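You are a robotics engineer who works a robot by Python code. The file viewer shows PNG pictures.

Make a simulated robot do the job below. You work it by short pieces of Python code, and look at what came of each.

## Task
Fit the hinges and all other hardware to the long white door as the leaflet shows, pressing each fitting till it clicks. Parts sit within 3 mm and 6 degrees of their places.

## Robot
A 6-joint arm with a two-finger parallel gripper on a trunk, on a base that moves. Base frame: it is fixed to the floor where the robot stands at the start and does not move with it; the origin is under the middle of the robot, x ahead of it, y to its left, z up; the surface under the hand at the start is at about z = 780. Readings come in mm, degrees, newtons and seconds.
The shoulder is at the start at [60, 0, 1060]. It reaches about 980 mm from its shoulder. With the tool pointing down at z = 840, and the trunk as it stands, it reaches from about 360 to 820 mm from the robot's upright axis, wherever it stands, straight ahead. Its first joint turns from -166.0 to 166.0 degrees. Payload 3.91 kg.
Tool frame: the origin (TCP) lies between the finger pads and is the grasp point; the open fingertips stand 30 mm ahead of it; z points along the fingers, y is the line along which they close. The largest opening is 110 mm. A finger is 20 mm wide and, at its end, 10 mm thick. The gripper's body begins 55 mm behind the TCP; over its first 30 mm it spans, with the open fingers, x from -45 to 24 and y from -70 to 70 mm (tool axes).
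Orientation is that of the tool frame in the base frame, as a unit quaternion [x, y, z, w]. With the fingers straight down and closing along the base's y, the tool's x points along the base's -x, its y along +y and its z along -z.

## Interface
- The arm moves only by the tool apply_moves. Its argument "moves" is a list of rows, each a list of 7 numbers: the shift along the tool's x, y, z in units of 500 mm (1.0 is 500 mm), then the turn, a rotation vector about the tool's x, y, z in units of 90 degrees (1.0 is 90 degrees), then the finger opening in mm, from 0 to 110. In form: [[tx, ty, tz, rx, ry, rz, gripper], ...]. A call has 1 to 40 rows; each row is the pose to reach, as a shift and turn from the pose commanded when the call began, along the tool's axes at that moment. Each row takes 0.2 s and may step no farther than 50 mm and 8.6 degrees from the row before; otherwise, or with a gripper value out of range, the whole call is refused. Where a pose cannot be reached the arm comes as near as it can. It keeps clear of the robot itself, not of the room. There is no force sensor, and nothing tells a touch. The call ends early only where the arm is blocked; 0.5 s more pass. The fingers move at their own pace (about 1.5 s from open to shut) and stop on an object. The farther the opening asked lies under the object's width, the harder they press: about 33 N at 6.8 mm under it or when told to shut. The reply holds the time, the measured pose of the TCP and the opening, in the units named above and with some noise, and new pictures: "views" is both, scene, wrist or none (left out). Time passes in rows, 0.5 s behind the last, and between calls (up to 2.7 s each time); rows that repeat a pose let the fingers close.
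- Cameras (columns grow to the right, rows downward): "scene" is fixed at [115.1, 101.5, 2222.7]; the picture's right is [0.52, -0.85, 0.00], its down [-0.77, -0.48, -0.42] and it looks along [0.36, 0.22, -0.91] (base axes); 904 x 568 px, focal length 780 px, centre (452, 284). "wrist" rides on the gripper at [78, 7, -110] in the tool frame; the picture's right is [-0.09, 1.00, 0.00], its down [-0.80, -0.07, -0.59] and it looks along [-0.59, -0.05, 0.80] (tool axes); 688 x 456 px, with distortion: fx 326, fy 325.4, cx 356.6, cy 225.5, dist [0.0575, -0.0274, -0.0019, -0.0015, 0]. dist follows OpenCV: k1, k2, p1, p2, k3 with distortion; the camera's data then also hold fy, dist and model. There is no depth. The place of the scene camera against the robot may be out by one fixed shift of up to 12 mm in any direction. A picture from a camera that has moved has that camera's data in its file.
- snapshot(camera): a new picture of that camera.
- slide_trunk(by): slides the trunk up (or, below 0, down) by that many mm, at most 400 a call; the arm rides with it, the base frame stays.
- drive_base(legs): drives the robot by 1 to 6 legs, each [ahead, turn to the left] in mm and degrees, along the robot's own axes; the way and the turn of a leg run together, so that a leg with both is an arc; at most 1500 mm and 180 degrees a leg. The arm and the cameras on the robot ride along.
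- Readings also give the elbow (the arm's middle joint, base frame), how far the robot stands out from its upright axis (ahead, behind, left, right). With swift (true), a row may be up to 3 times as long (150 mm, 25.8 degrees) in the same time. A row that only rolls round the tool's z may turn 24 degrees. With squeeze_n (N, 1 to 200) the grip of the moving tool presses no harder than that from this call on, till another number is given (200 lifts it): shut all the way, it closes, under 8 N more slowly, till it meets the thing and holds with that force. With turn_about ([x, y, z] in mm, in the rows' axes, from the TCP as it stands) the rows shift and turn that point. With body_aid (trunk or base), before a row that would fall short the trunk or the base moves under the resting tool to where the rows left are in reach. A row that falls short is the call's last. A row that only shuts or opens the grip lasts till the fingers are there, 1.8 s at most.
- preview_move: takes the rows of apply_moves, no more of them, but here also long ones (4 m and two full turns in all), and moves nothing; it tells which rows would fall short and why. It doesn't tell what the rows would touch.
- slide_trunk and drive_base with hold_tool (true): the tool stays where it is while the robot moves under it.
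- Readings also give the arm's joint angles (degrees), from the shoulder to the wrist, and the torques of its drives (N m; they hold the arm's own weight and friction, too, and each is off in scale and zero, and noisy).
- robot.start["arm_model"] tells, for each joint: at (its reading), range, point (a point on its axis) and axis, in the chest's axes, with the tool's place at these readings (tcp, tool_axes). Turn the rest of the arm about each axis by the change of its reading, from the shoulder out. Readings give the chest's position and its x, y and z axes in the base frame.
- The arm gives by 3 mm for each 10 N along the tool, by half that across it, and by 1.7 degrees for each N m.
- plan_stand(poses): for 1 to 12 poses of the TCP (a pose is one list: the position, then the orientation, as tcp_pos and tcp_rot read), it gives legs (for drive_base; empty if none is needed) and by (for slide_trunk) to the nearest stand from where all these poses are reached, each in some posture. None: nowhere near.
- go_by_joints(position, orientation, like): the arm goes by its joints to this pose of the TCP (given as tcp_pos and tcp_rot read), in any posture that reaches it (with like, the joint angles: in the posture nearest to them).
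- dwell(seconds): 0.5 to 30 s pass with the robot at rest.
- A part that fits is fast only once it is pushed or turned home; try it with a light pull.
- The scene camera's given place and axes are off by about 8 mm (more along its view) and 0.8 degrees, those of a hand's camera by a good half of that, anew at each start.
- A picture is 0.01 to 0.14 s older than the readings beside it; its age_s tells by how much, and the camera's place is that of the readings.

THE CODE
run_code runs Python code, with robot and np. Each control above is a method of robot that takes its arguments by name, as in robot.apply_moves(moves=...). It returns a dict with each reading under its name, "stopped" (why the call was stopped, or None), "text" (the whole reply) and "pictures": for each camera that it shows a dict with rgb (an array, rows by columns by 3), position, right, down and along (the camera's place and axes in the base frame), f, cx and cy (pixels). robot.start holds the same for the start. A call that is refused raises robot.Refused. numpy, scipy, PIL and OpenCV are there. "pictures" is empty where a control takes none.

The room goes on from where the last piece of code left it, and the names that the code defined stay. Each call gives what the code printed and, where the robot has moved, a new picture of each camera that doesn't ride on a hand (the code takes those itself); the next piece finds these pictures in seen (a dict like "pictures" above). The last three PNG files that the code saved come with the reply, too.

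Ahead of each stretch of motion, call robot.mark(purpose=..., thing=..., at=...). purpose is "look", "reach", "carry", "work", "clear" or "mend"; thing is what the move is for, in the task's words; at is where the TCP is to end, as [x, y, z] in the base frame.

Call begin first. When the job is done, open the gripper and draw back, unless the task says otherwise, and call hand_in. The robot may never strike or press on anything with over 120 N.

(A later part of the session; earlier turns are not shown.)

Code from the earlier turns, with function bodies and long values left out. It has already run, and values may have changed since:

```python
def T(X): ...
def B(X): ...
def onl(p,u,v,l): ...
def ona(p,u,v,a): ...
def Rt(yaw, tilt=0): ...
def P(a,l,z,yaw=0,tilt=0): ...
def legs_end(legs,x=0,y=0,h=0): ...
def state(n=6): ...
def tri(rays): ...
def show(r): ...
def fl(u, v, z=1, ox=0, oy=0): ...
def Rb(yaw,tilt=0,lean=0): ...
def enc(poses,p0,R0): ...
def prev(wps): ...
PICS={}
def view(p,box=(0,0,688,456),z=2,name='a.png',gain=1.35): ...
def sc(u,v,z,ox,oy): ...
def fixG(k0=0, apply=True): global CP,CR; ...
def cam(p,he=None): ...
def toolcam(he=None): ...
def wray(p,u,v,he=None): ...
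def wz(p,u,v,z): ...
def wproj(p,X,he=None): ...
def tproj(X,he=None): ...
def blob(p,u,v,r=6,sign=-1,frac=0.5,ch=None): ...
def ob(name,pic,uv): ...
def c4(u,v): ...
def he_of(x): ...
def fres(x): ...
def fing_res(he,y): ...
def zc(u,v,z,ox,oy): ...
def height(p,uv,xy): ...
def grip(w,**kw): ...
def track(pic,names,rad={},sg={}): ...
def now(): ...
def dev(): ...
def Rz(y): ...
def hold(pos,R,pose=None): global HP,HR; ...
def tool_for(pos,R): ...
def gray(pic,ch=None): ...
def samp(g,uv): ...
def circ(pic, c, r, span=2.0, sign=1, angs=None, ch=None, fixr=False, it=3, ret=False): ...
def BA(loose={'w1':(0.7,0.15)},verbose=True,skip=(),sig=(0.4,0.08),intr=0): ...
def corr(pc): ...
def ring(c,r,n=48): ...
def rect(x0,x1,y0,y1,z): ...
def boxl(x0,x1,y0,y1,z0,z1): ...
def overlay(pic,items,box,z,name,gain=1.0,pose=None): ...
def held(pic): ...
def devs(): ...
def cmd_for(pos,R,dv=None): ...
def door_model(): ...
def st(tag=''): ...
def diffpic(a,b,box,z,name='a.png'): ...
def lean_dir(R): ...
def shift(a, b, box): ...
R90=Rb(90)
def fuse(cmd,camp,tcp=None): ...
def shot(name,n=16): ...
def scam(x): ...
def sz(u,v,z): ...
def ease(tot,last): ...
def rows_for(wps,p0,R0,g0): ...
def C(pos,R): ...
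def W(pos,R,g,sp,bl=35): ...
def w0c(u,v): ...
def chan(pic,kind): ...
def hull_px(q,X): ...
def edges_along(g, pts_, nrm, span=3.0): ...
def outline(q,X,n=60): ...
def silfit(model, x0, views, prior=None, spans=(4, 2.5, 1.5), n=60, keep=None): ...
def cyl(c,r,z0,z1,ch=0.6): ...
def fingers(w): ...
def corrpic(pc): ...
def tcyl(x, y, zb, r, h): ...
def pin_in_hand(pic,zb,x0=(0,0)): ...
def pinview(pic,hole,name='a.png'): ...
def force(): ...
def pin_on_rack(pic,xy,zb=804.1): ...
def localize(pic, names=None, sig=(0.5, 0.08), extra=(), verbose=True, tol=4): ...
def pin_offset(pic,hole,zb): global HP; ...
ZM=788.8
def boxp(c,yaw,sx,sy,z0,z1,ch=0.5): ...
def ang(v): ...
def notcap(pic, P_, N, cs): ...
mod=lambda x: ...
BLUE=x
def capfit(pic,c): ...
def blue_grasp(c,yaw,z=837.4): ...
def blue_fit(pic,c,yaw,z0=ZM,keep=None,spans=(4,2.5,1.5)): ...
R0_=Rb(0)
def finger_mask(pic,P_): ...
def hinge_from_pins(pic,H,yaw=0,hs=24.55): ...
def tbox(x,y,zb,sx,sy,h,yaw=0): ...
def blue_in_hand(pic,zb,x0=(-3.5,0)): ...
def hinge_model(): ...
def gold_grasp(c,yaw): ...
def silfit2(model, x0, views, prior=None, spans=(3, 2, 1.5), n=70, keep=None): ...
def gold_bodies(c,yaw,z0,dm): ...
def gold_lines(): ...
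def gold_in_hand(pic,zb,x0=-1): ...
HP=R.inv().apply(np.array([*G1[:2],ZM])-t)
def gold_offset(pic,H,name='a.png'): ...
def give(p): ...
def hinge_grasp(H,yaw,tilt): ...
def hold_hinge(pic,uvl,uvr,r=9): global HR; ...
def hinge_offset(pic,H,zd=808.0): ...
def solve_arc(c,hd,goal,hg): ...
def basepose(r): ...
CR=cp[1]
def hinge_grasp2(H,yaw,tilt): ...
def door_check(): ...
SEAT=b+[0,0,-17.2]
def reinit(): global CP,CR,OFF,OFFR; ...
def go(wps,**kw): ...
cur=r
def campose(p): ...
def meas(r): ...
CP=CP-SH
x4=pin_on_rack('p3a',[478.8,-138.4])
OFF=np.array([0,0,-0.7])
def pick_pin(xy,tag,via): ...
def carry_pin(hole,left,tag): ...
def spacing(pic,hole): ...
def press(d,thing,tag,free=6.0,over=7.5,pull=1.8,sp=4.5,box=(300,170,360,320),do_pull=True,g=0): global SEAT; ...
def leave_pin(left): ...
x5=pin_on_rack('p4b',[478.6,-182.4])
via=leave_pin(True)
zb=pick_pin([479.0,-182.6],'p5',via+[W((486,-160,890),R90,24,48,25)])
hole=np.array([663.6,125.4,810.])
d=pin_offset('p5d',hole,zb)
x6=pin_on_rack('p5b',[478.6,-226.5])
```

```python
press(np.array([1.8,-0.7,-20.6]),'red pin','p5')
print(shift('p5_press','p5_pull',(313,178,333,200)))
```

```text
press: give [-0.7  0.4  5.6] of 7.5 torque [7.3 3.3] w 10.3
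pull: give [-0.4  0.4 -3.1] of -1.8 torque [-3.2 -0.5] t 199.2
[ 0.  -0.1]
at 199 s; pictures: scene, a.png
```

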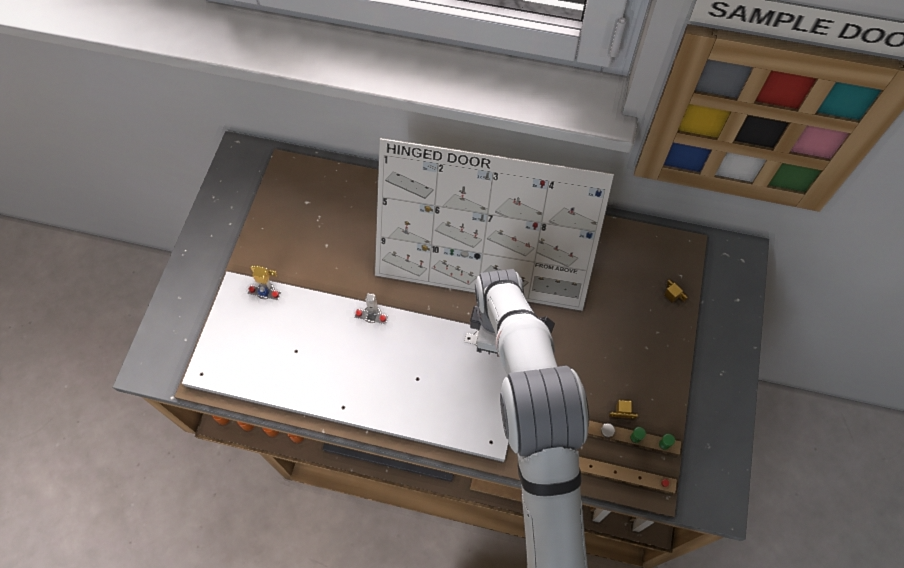

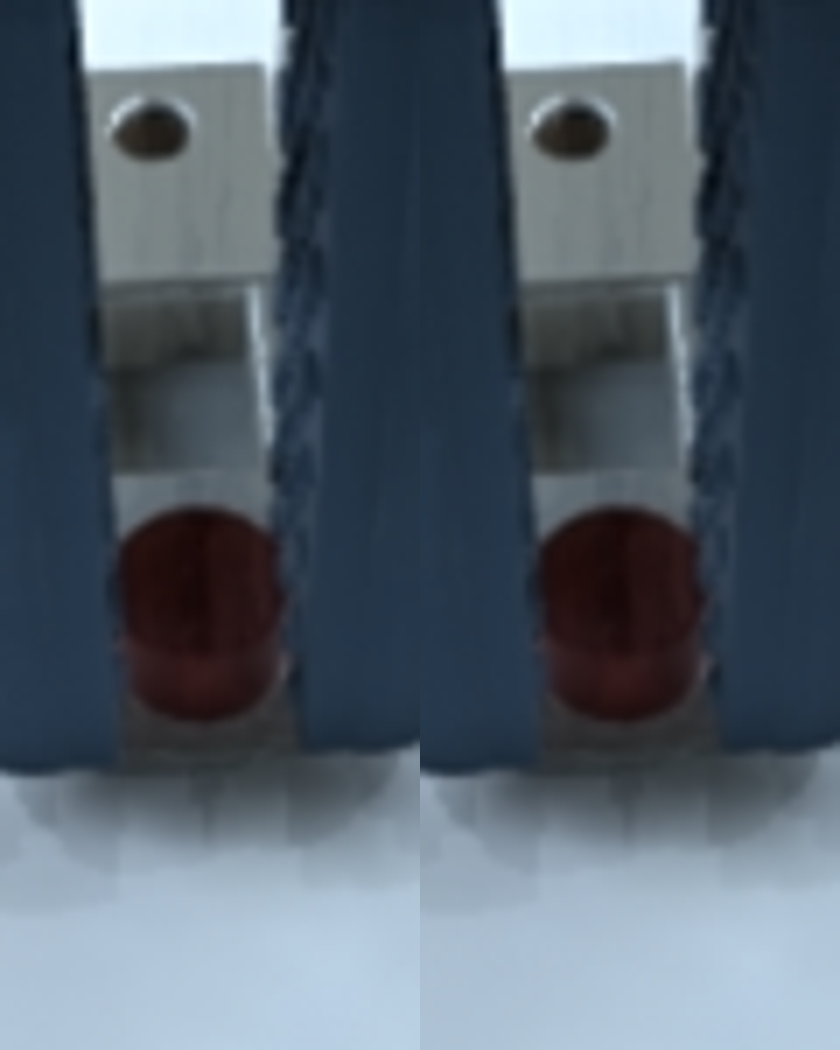

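```python
via=leave_pin(False)
zb=pick_pin([479.0,-226.5],'p6',via+[W((484,-205,892),R90,24,48,22)])
hole=np.array([664.9,174.3,810.]); carry_pin(hole-[0,0.3,0],True,'p6')
d=pin_offset('p6d',hole,zb); print(d); view('p6d',(230,170,430,420),4,name='b.png',gain=1.0)
```

```text
pin off centre [0.5 0.8] 0.32 give [ 0.1 -0.1  0.3]
p6c loc [0.0, 0.0, 0.0, 0.0, 0.0, 0.0] [] res [] tcp [479.13, -226.54, 836.78]
w 10.4 zb 32.68
give [ 0.8 -0.3 -1.5] [-22.5, 44.5, 0.0, 89.5, 0.1, 46.1, -64.7]
p6d loc [-0.18, 0.33, 0.47, 0.02, 0.02, -0.01] ['h2'] res [0.2] tcp [665.02, 174.19, 863.89]
in hand [-0.61, 0.2, 32.68] 0.17 pin [664.78, 174.81, 831.2] hole [663.8, 174.0, 809.0] 3.12 0.03
pin bottom [664.78, 174.81, 831.2]
[ -1.   -0.8 -21.2]
at 209 s; pictures: scene, a.png, b.png
```

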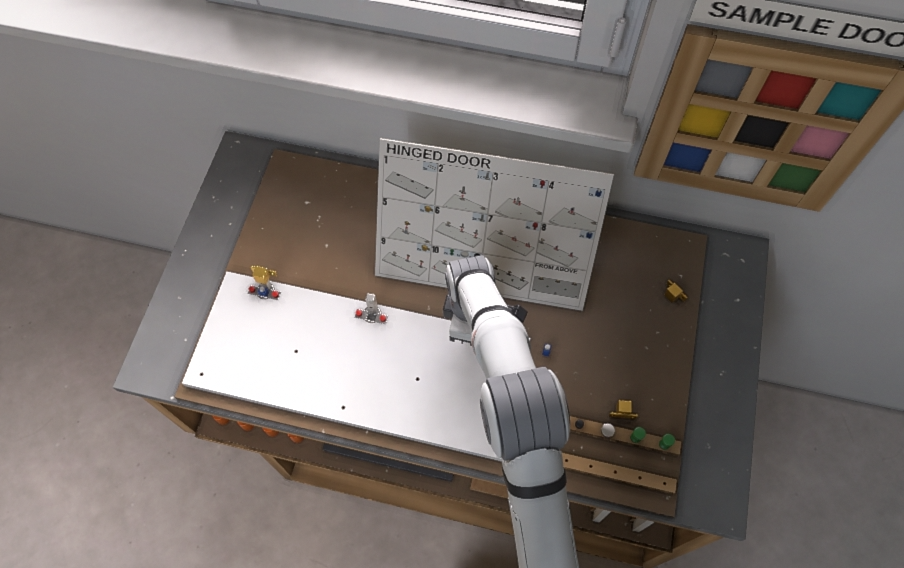

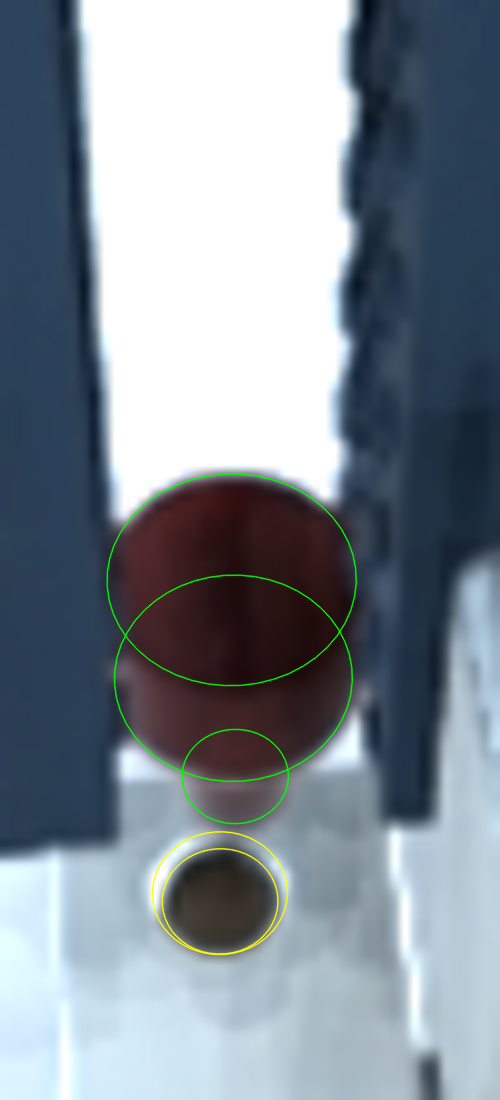

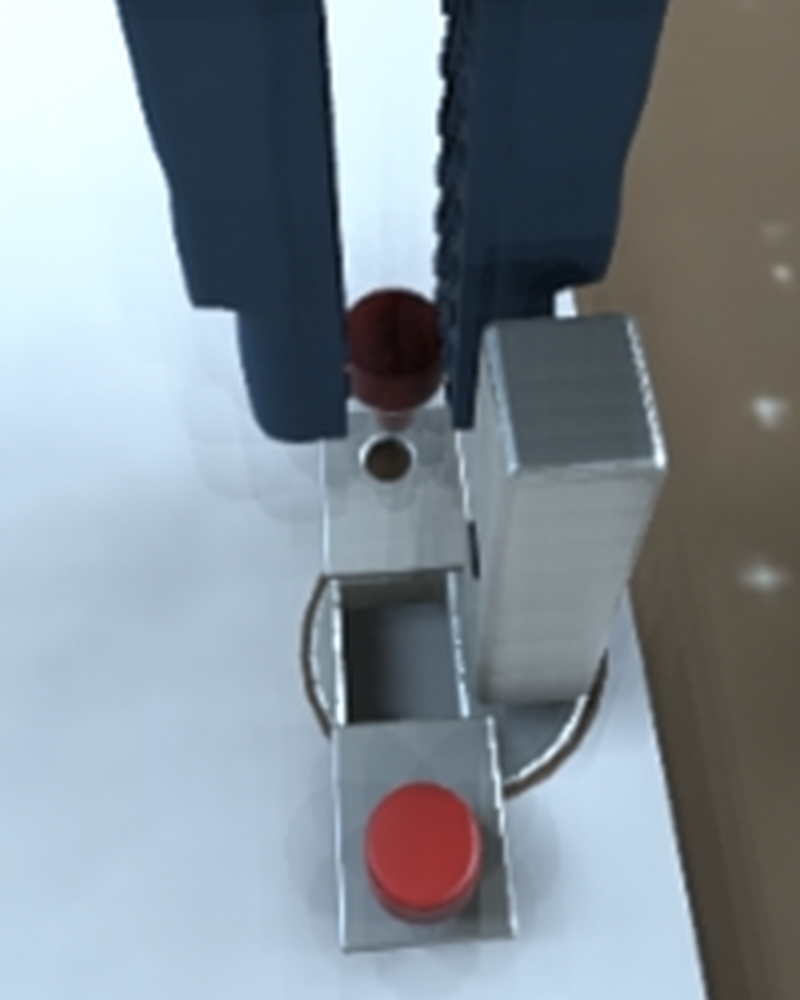

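```python
press(np.array([-1.0,-0.8,-21.0]),'red pin','p6')
print(shift('p6_press','p6_pull',(300,330,350,400)))
best=[]
for y0 in (-20,10,40,70,100,130):
    x,e=silfit(lambda x:[boxp(x[:2],x[2],11.4,15.1,ZM,ZM+24)],[998.5,29,y0],[(k,PICS[k],chan(k,'blue'),[0]) for k in ('hC1_','hC3_')],keep=lambda pic,P_,N:notcap(pic,P_,N,[[998.5,29]])&(P_[:,1]>168),spans=(3,2,1.5))
    print(y0,x,round(e,2))
view('hC3',(112,150,160,202),16,'b.png',1.6)
```

```text
press: give [1.1 0.7 5.1] of 7.5 torque [7.3 3.6] w 10.4
pull: give [ 1.4  0.5 -3.5] of -1.8 torque [-4.   0.2] t 211.7
[-0.1 -0. ]
-20 [999.1  29.5 -21.8] 0.09
10 [999.1  29.5 -21.7] 0.09
40 [999.   27.9  62.5] 0.51
70 [999.5  27.6  62.4] 0.3
100 [999.1  29.6 158.5] 0.1
130 [999.4  29.4 148.4] 0.18
at 212 s; pictures: scene, a.png, b.png
```

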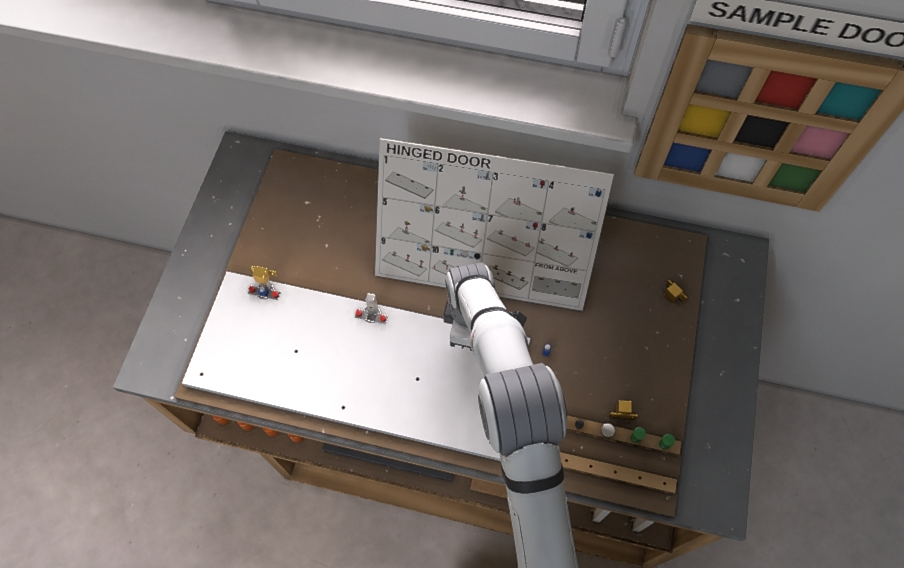

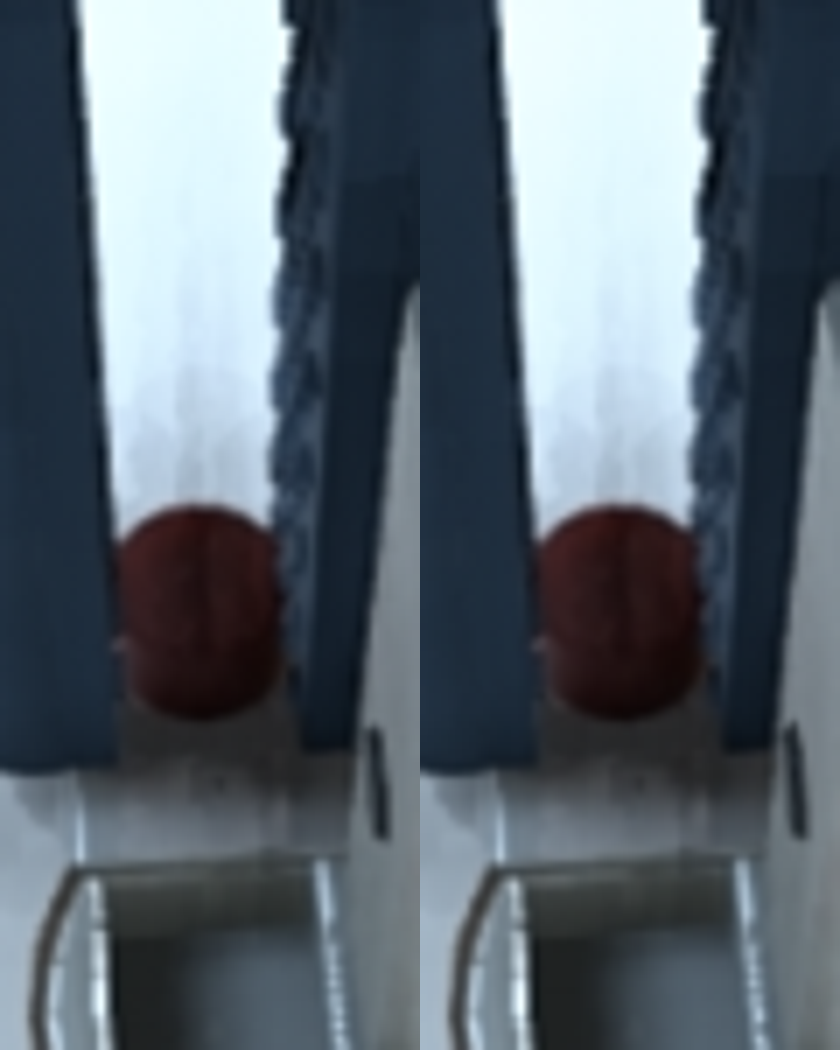

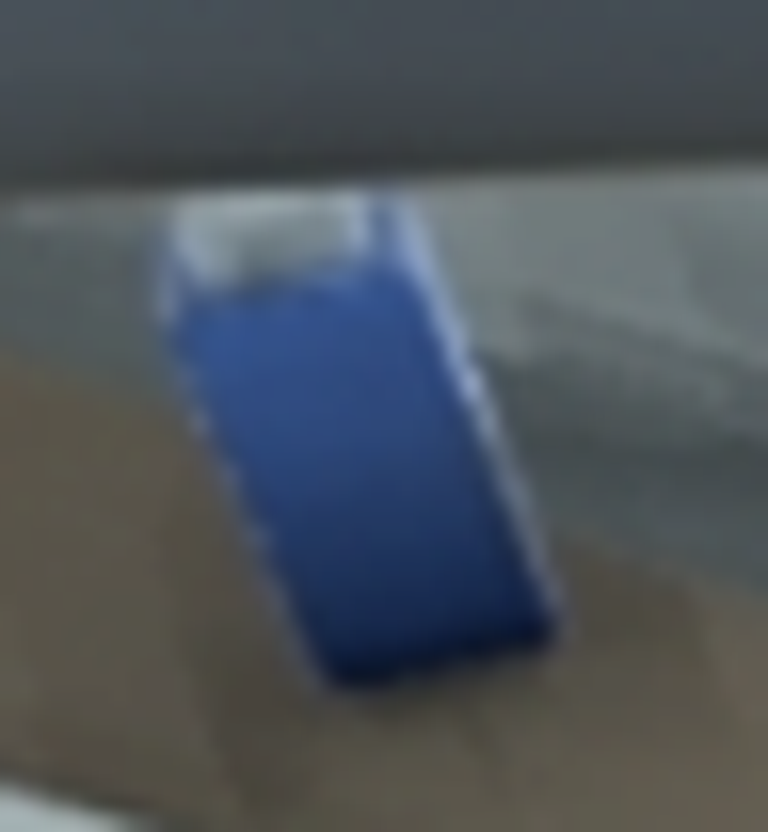

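```python
via=leave_pin(True)
g,Rg=blue_grasp(BLUE[3:5],88.0,836.6)
robot.mark(purpose='reach',thing='blue damper',at=list(B(g)))
go(via+[W(g+[-4,40,72],Rg,30,40,25),W(g+[0,0,28],Rg,30,20)],quiet=True)
p=shot('b2a',20); print(give(p)); view(p,gain=1.0)
x,e=blue_fit('b2a',BLUE[3:5],88); print(x,e,capfit('b2a',x))
overlay('b2a',[(boxl(-5.7,5.7,-7.55,7.55,0,24),np.array([x[0],x[1],ZM]),Rz(x[2]),(255,0,0))],(290,240,370,330),9,'b.png',gain=1.3);
```

```text
[ 0.6 -0.3 -0.6]
[679.6  23.3  87.8] 0.2362958232994521 (array([679.8,  23.5, 819.6]), np.float64(4.246183496822487), 0.07267582732710619)
at 215 s; pictures: scene, a.png, b.png
```

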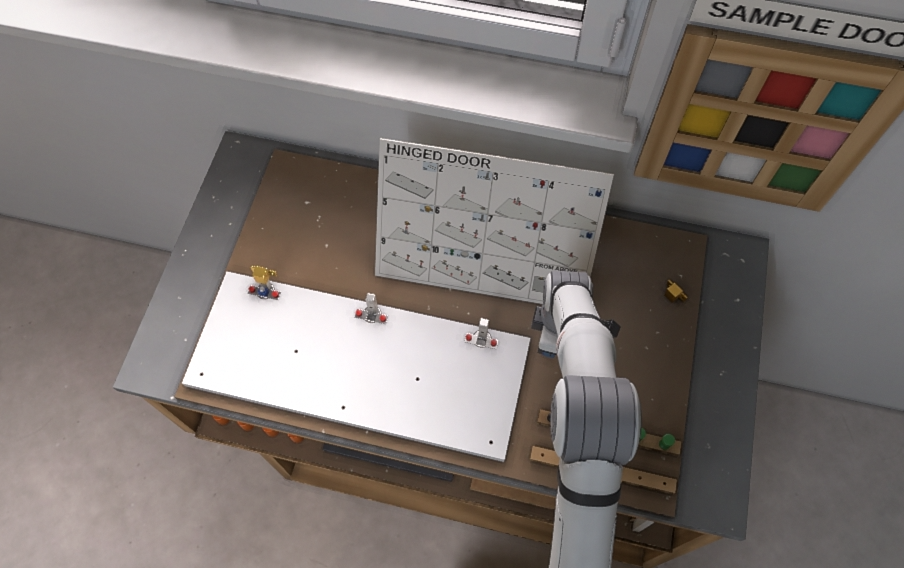

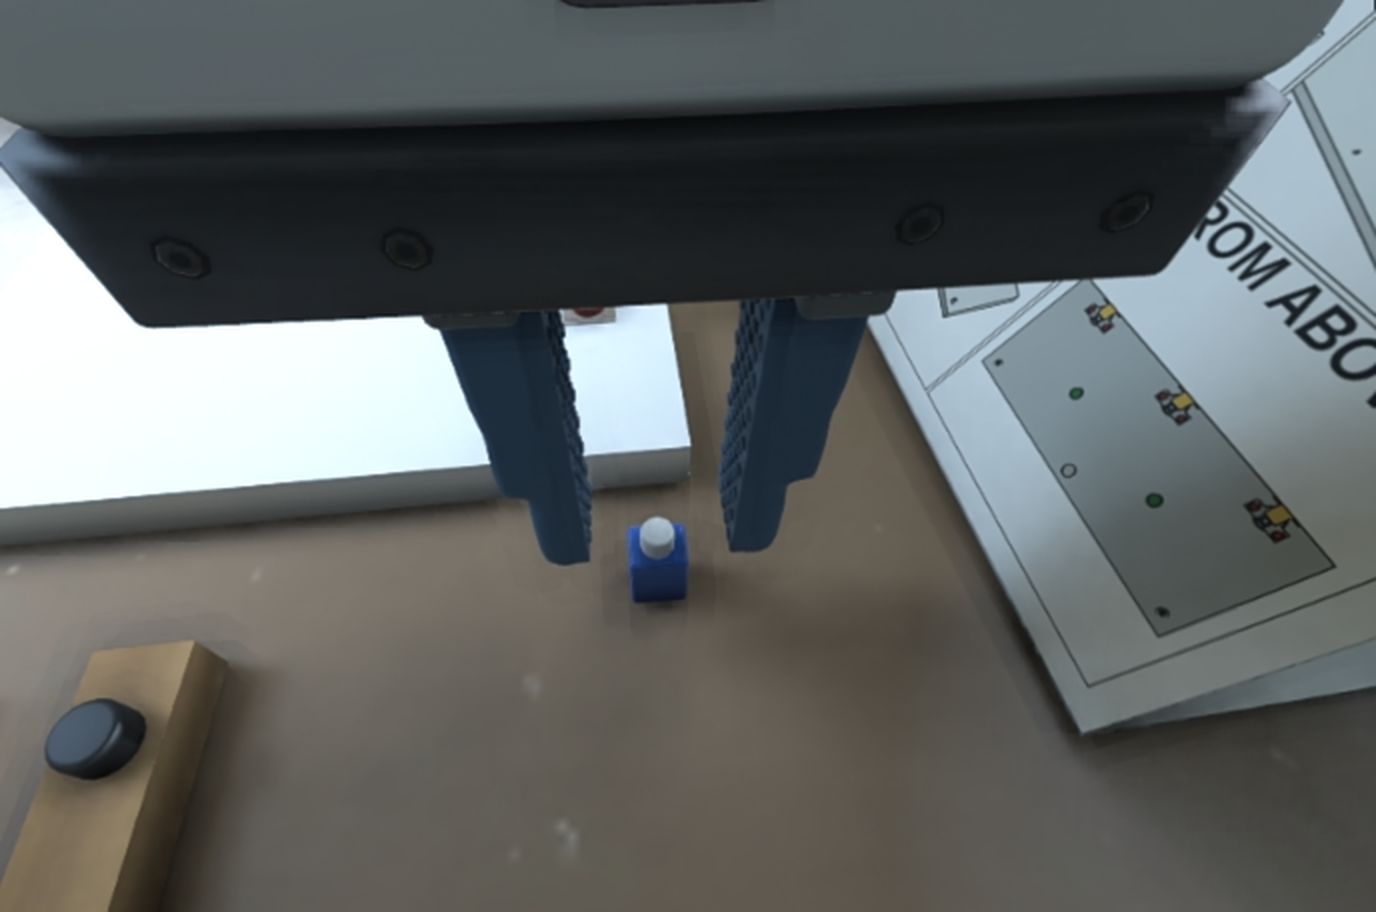

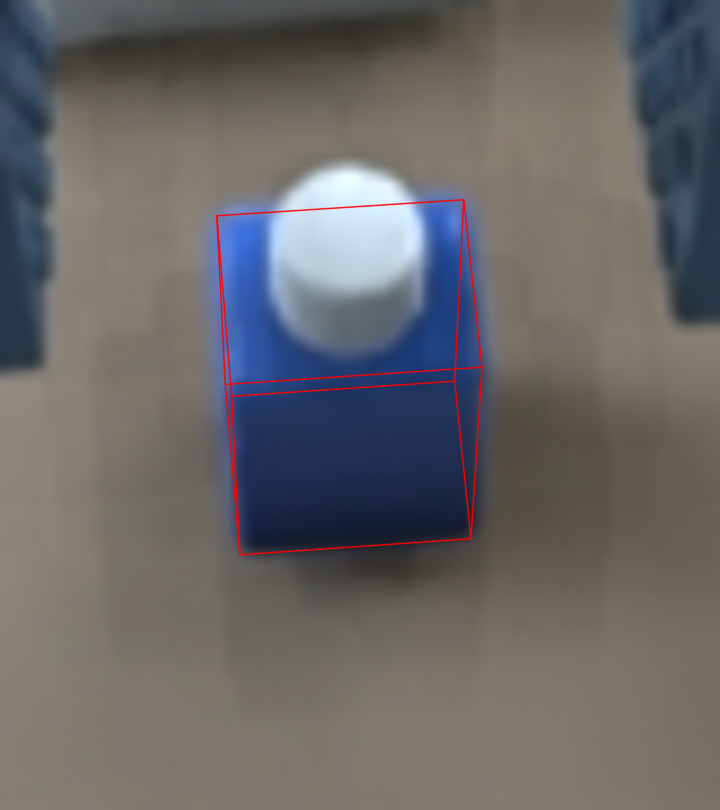

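```python
OFF=np.array([0.3,0.2,-1.2]); p['meas']=fuse(p['cmd'],p['camp'],p['tcp']); x,e=blue_fit('b2a',x[:2],x[2])
g,Rg=blue_grasp(x[:2],x[2],838.0)
go([(CP+g-p['meas'][0],Rg,24,10)],quiet=True)
grip(0,quiet=True); p=shot('b2c',12); zb=p['meas'][0][2]-ZM; print(cur['gripper_width'],give(p),zb,blue_in_hand('b2c',zb,(-4.5,0)))
H2=np.array([664.3,369.3,810.])
robot.mark(purpose='carry',thing='blue damper',at=list(B(H2+[-4.5,0,39])))
go([(CP+[0,0,36],CR,0,16,14),W((628,115,895),Rb(62),0,45,35),W((636,352,888),R0_,0,45,16),W(H2+[-7.5,0,62],R0_,0,16)],quiet=True)
p=shot('b2d',20); print(give(p),cur['joint angles'])
def blue_offset(pic,H,zb):
    global HP
    xh,e=hinge_from_pins(pic,H); Hs=np.array([xh[0],xh[1],810]); y,e2=blue_in_hand(pic,zb,(-4.2,0))
    HP=np.array([y[0],0.1,zb]); t,R=PICS[pic]['meas']; pb=t+R.apply(HP); print('hinge',np.round(xh,2).tolist(),round(e,2),'in hand',HP,round(e2,2),'blue',pb)
    overlay(pic,[(hinge_model(),Hs,Rz(xh[2]),(255,0,0)),(boxl(-5.7,5.7,-7.55,7.55,0,24),pb,R*Rb(0).inv(),(0,255,0))],(262,170,398,310),8,'a.png',gain=0.9)
    return Hs+[-0.1,0,-10]-pb
d=blue_offset('b2d',H2,zb); print(d)
```

```text
14.9 [ 0.8 -0.1  0.6] 49.479036863389865 (array([-4.3]), 0.1450340758305515)
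[-1.8 -0.4 -0.9] [-37.5, 57.0, 0.0, 62.3, 0.1, 60.7, 40.4]
hinge [665.59, 369.19, 0.57, 5.68, 809.88, 808.98] 0.14 in hand [-4.4  0.1 49.5] 0.13 blue [660.4 369.3 822.1]
[  5.1  -0.1 -22.1]
at 221 s; pictures: scene, a.png
```

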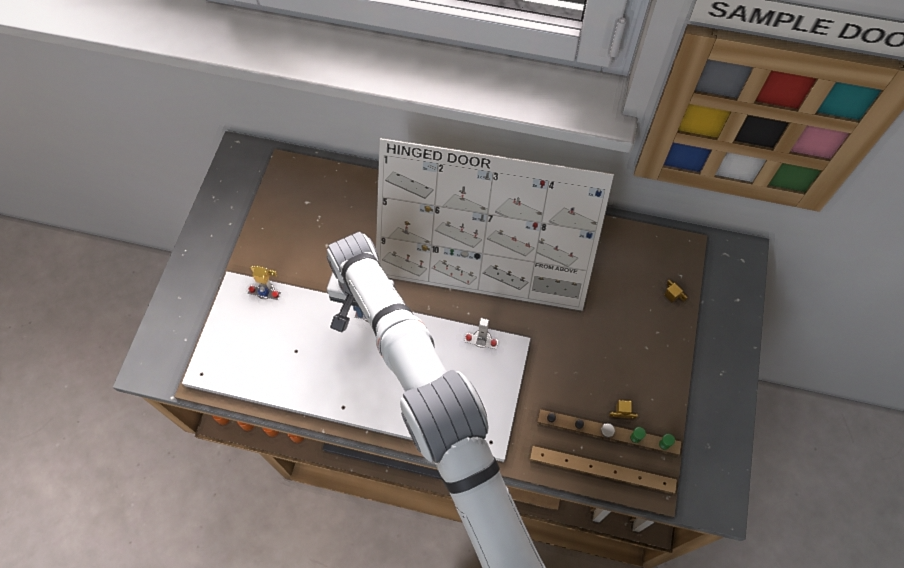

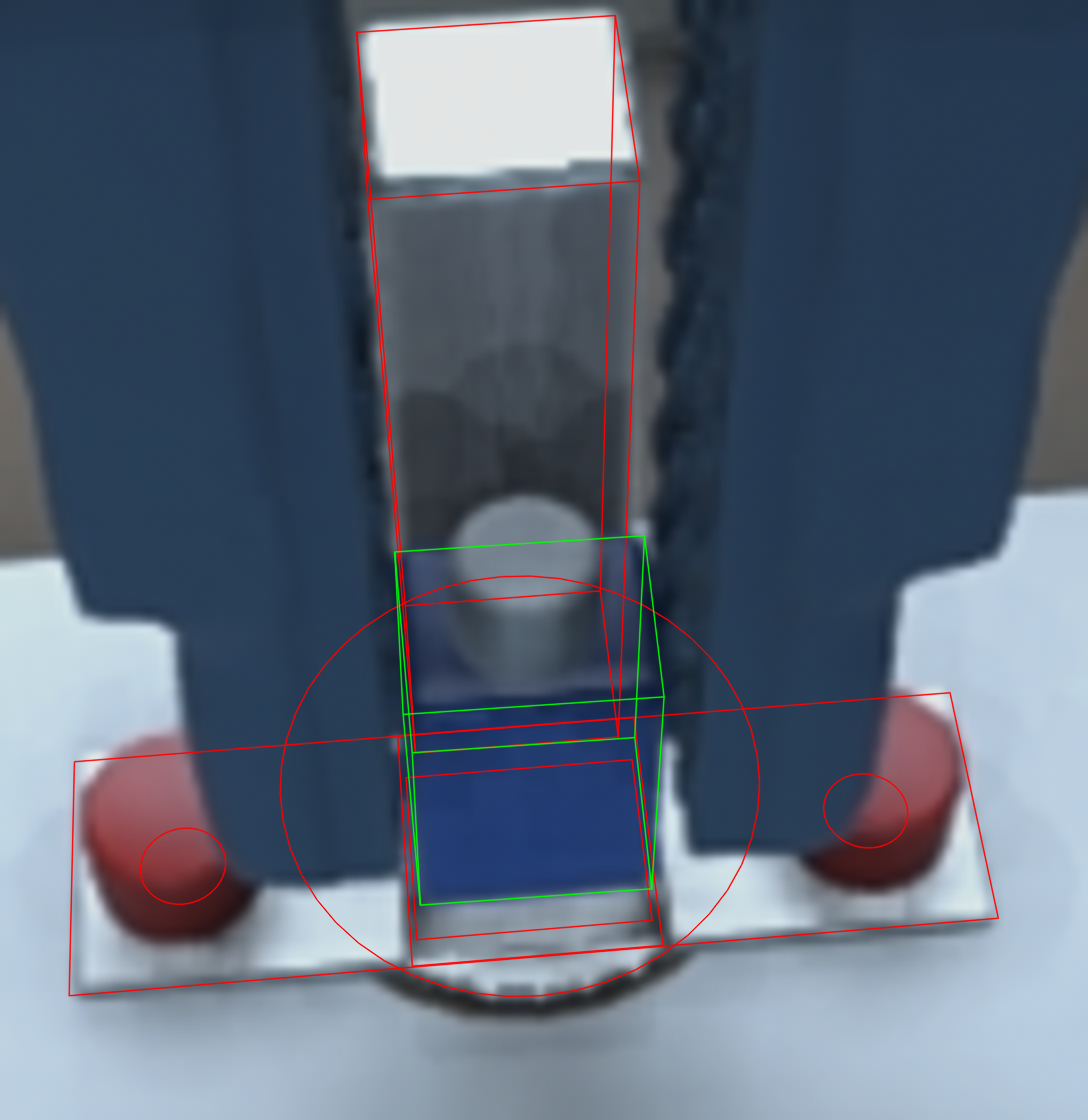

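```python
import inspect
press(np.array([5.0,-0.2,-22.1]),'blue damper','b2',free=10,box=(290,200,370,310))
if 'b2_pull' in PICS:
    print(shift('b2_press','b2_pull',(255,270,290,300)),shift('b2_press','b2_pull',(365,265,400,295)))
```

```text
press: give [-1.2 -0.2  5. ] of 7.5 torque [5.6 2.2] w 15.0
pull: give [-1.2 -0.1 -3.3] of -1.8 torque [-5.  -2.3] t 224.6
[0.3 0.3] [-0.6  0.5]
at 225 s; pictures: scene, a.png
```

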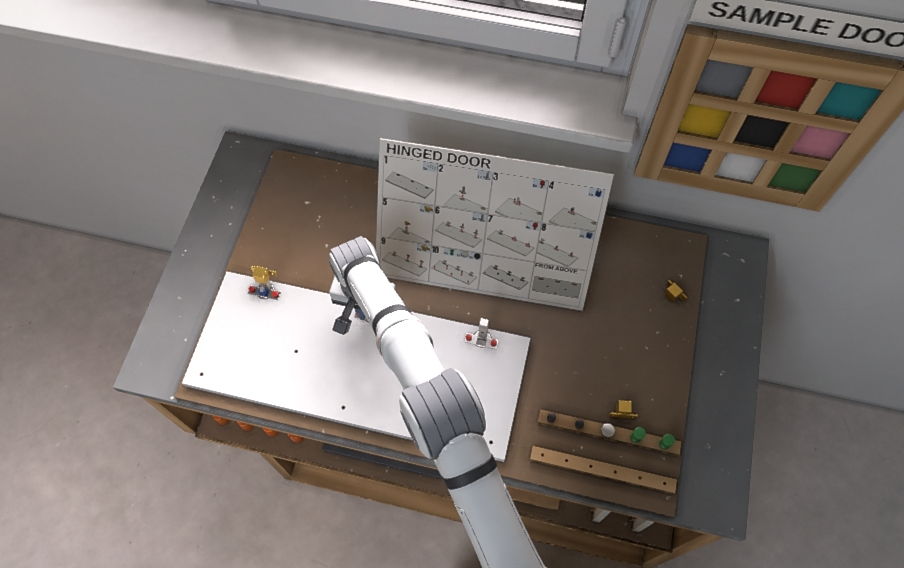

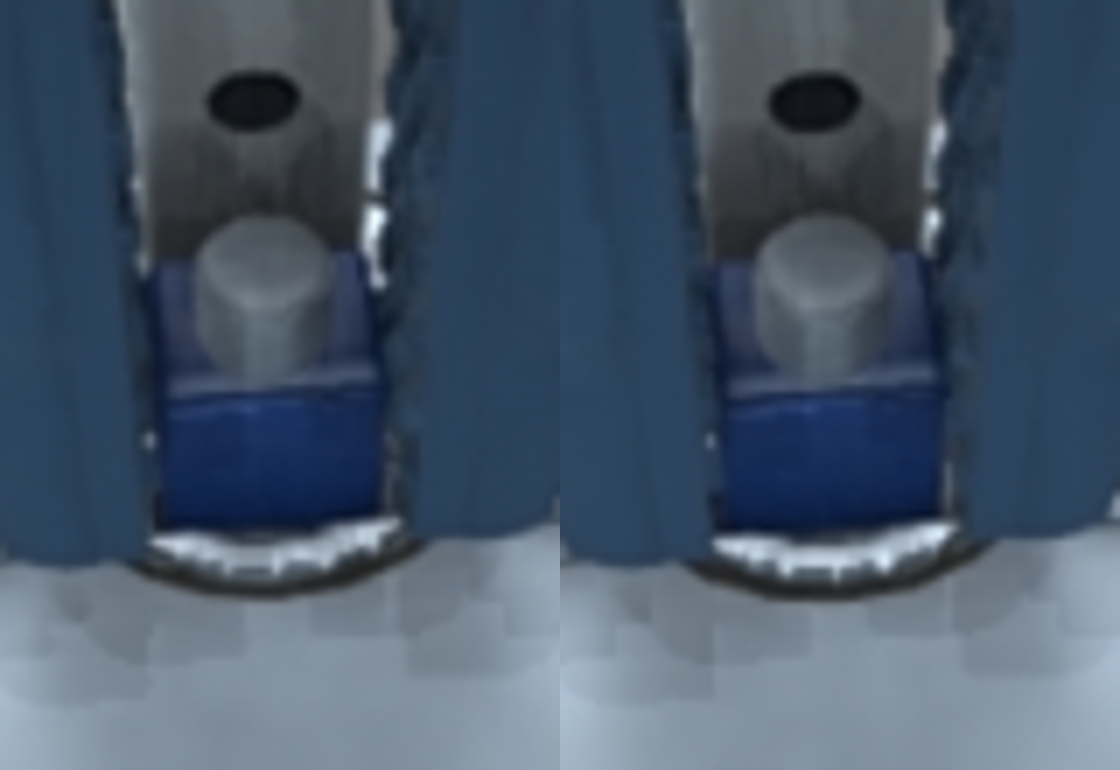

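```python
robot.mark(purpose='clear',thing='blue damper',at=list(B(CP+[-6,0,68])))
grip(26,quiet=True)
go([(CP+[-6,0,68],CR,26,25)])
p=shot('b2_after',8); view(p,name='a.png')
print(list(PICS.keys()))
cC=np.array([996.4,30.5,805])
for k,p in PICS.items():
    try:
        uv=wproj(p,cC)[0]
        if 0<uv[0]<688 and 0<uv[1]<456: print(k,np.round(uv),np.round(cam(p)['position']))
    except Exception as e: pass
```

```text
cmd [655.5 368.9 920.2] dev [-0.1, 2.29, -0.16] rot [-0.21, 0.15, -0.01] w 26.2 j [-37.6, 54.0, 0.0, 60.5, 0.0, 65.7, 40.5] t 227.3
['w1', 'leaf', 'hA1', 'hA2', 'hA3', 'hA4', 'hA5', 'cA1', 'cA2', 'cA3', 'cA4', 'cA5', 'cA6', 'cA7', 'cA8', 'cA9', 'cA10', 'cA11', 'cA12', 'cA13', 'w0', 'p1a', 'p1b', 'p1c', 'p1d', 'p1d_', 'cA13_', 'p1e', 'p1f', 'p1g', 'p1h', 'p2b', 'p2c', 'p2d', 'p2_press', 'p2_pull', 'w1_', 'p1a_', 'w0_', 'cA1_', 'cA10_', 'b1a', 'b1c', 'b1d', 'b1_press', 'b1_pull', 'g1a', 'g1c', 'g1d', 'g1e', 'g1_press', 'g1_pull', 'hA1_', 'hA2_', 'hB1', 'hB2', 'cB1', 'cB2', 'cB3', 'r0', 'hC1', 'hC2', 'hC3', 'hC1_', 'hC2_', 'hC3_', 'cC1', 'cC2', 'cC3', 'cC4', 'p3a', 'p3b', 'p3c', 'p3d', 'p3_press', 'p3_pull', 'p4b', 'p4c', 'p4d', 'p4_press', 'p4_pull', 'p5b', 'p5c', 'p5d', 'p5_press', 'p5_pull', 'p6b', 'p6c', 'p6d', 'p6_press', 'p6_pull', 'b2a', 'b2c', 'b2d', 'b2_press', 'b2_pull', 'b2_after']
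w1 [504. 125.] [ 541.  397. 1173.]
leaf [429. 384.] [ 701.  186. 1044.]
hA3 [682. 220.] [858. 571. 927.]
hA4 [678. 221.] [858. 571. 927.]
hA5 [678. 221.] [858. 571. 927.]
w0 [ 61. 127.] [ 360. -214. 1172.]
p1b [543. 214.] [474. -87. 941.]
p1c [548. 214.] [475. -87. 942.]
w1_ [504. 124.] [ 541.  398. 1173.]
w0_ [ 63. 127.] [ 359. -213. 1173.]
hB1 [575. 130.] [827. 534. 934.]
hB2 [607. 130.] [866. 512. 923.]
cB1 [558. 138.] [562. 376. 954.]
cB2 [566. 121.] [564. 373. 927.]
cB3 [543. 135.] [ 541.  390. 1045.]
r0 [215. 152.] [ 550. -159. 1045.]
hC1 [167. 224.] [ 823. -292. 1003.]
hC2 [128. 174.] [ 849. -278.  928.]
hC3 [128. 173.] [ 848. -278.  928.]
hC1_ [167. 223.] [ 823. -292. 1002.]
hC2_ [127. 174.] [ 849. -278.  928.]
hC3_ [128. 174.] [ 849. -278.  929.]
cC4 [544. 355.] [ 676.   36. 1056.]
p5d [529. 283.] [658.  46. 967.]
p5_pull [ 34. 168.] [660.  46. 947.]
b2d [591.  12.] [577. 374. 976.]
b2_after [568.  52.] [ 577.  375. 1023.]
at 227 s; pictures: scene, a.png
```

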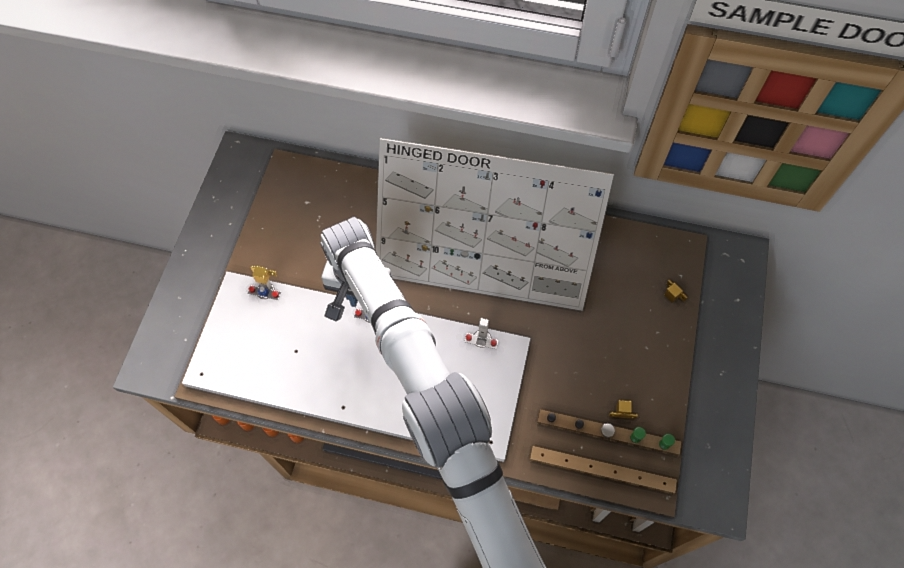

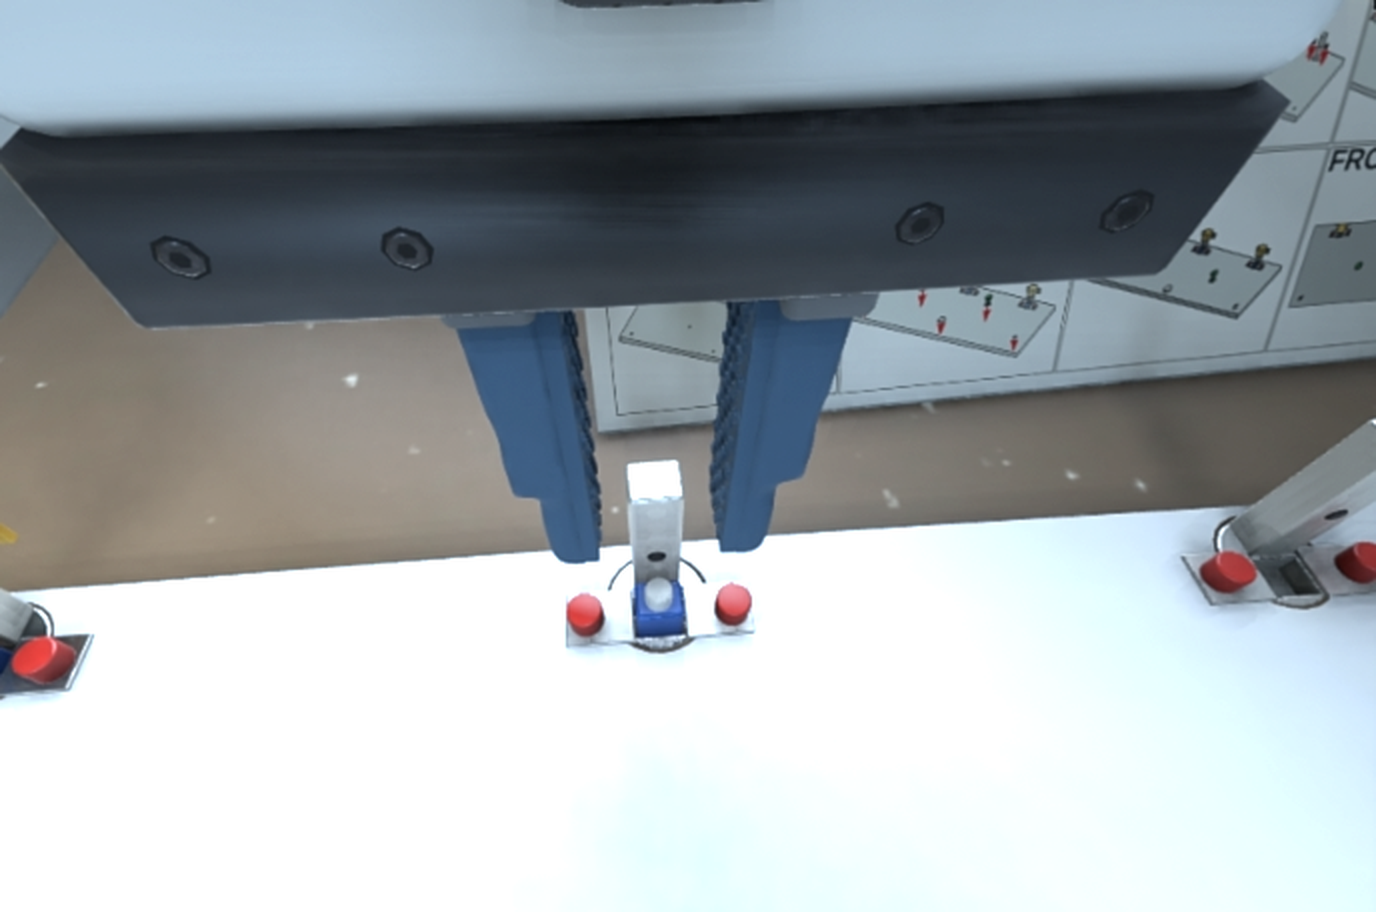

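```python
view('hC1',name='a.png'); view('hC3',name='b.png'); view('r0',name='c.png')
```

```text
at 227 s; pictures: a.png, b.png, c.png
```

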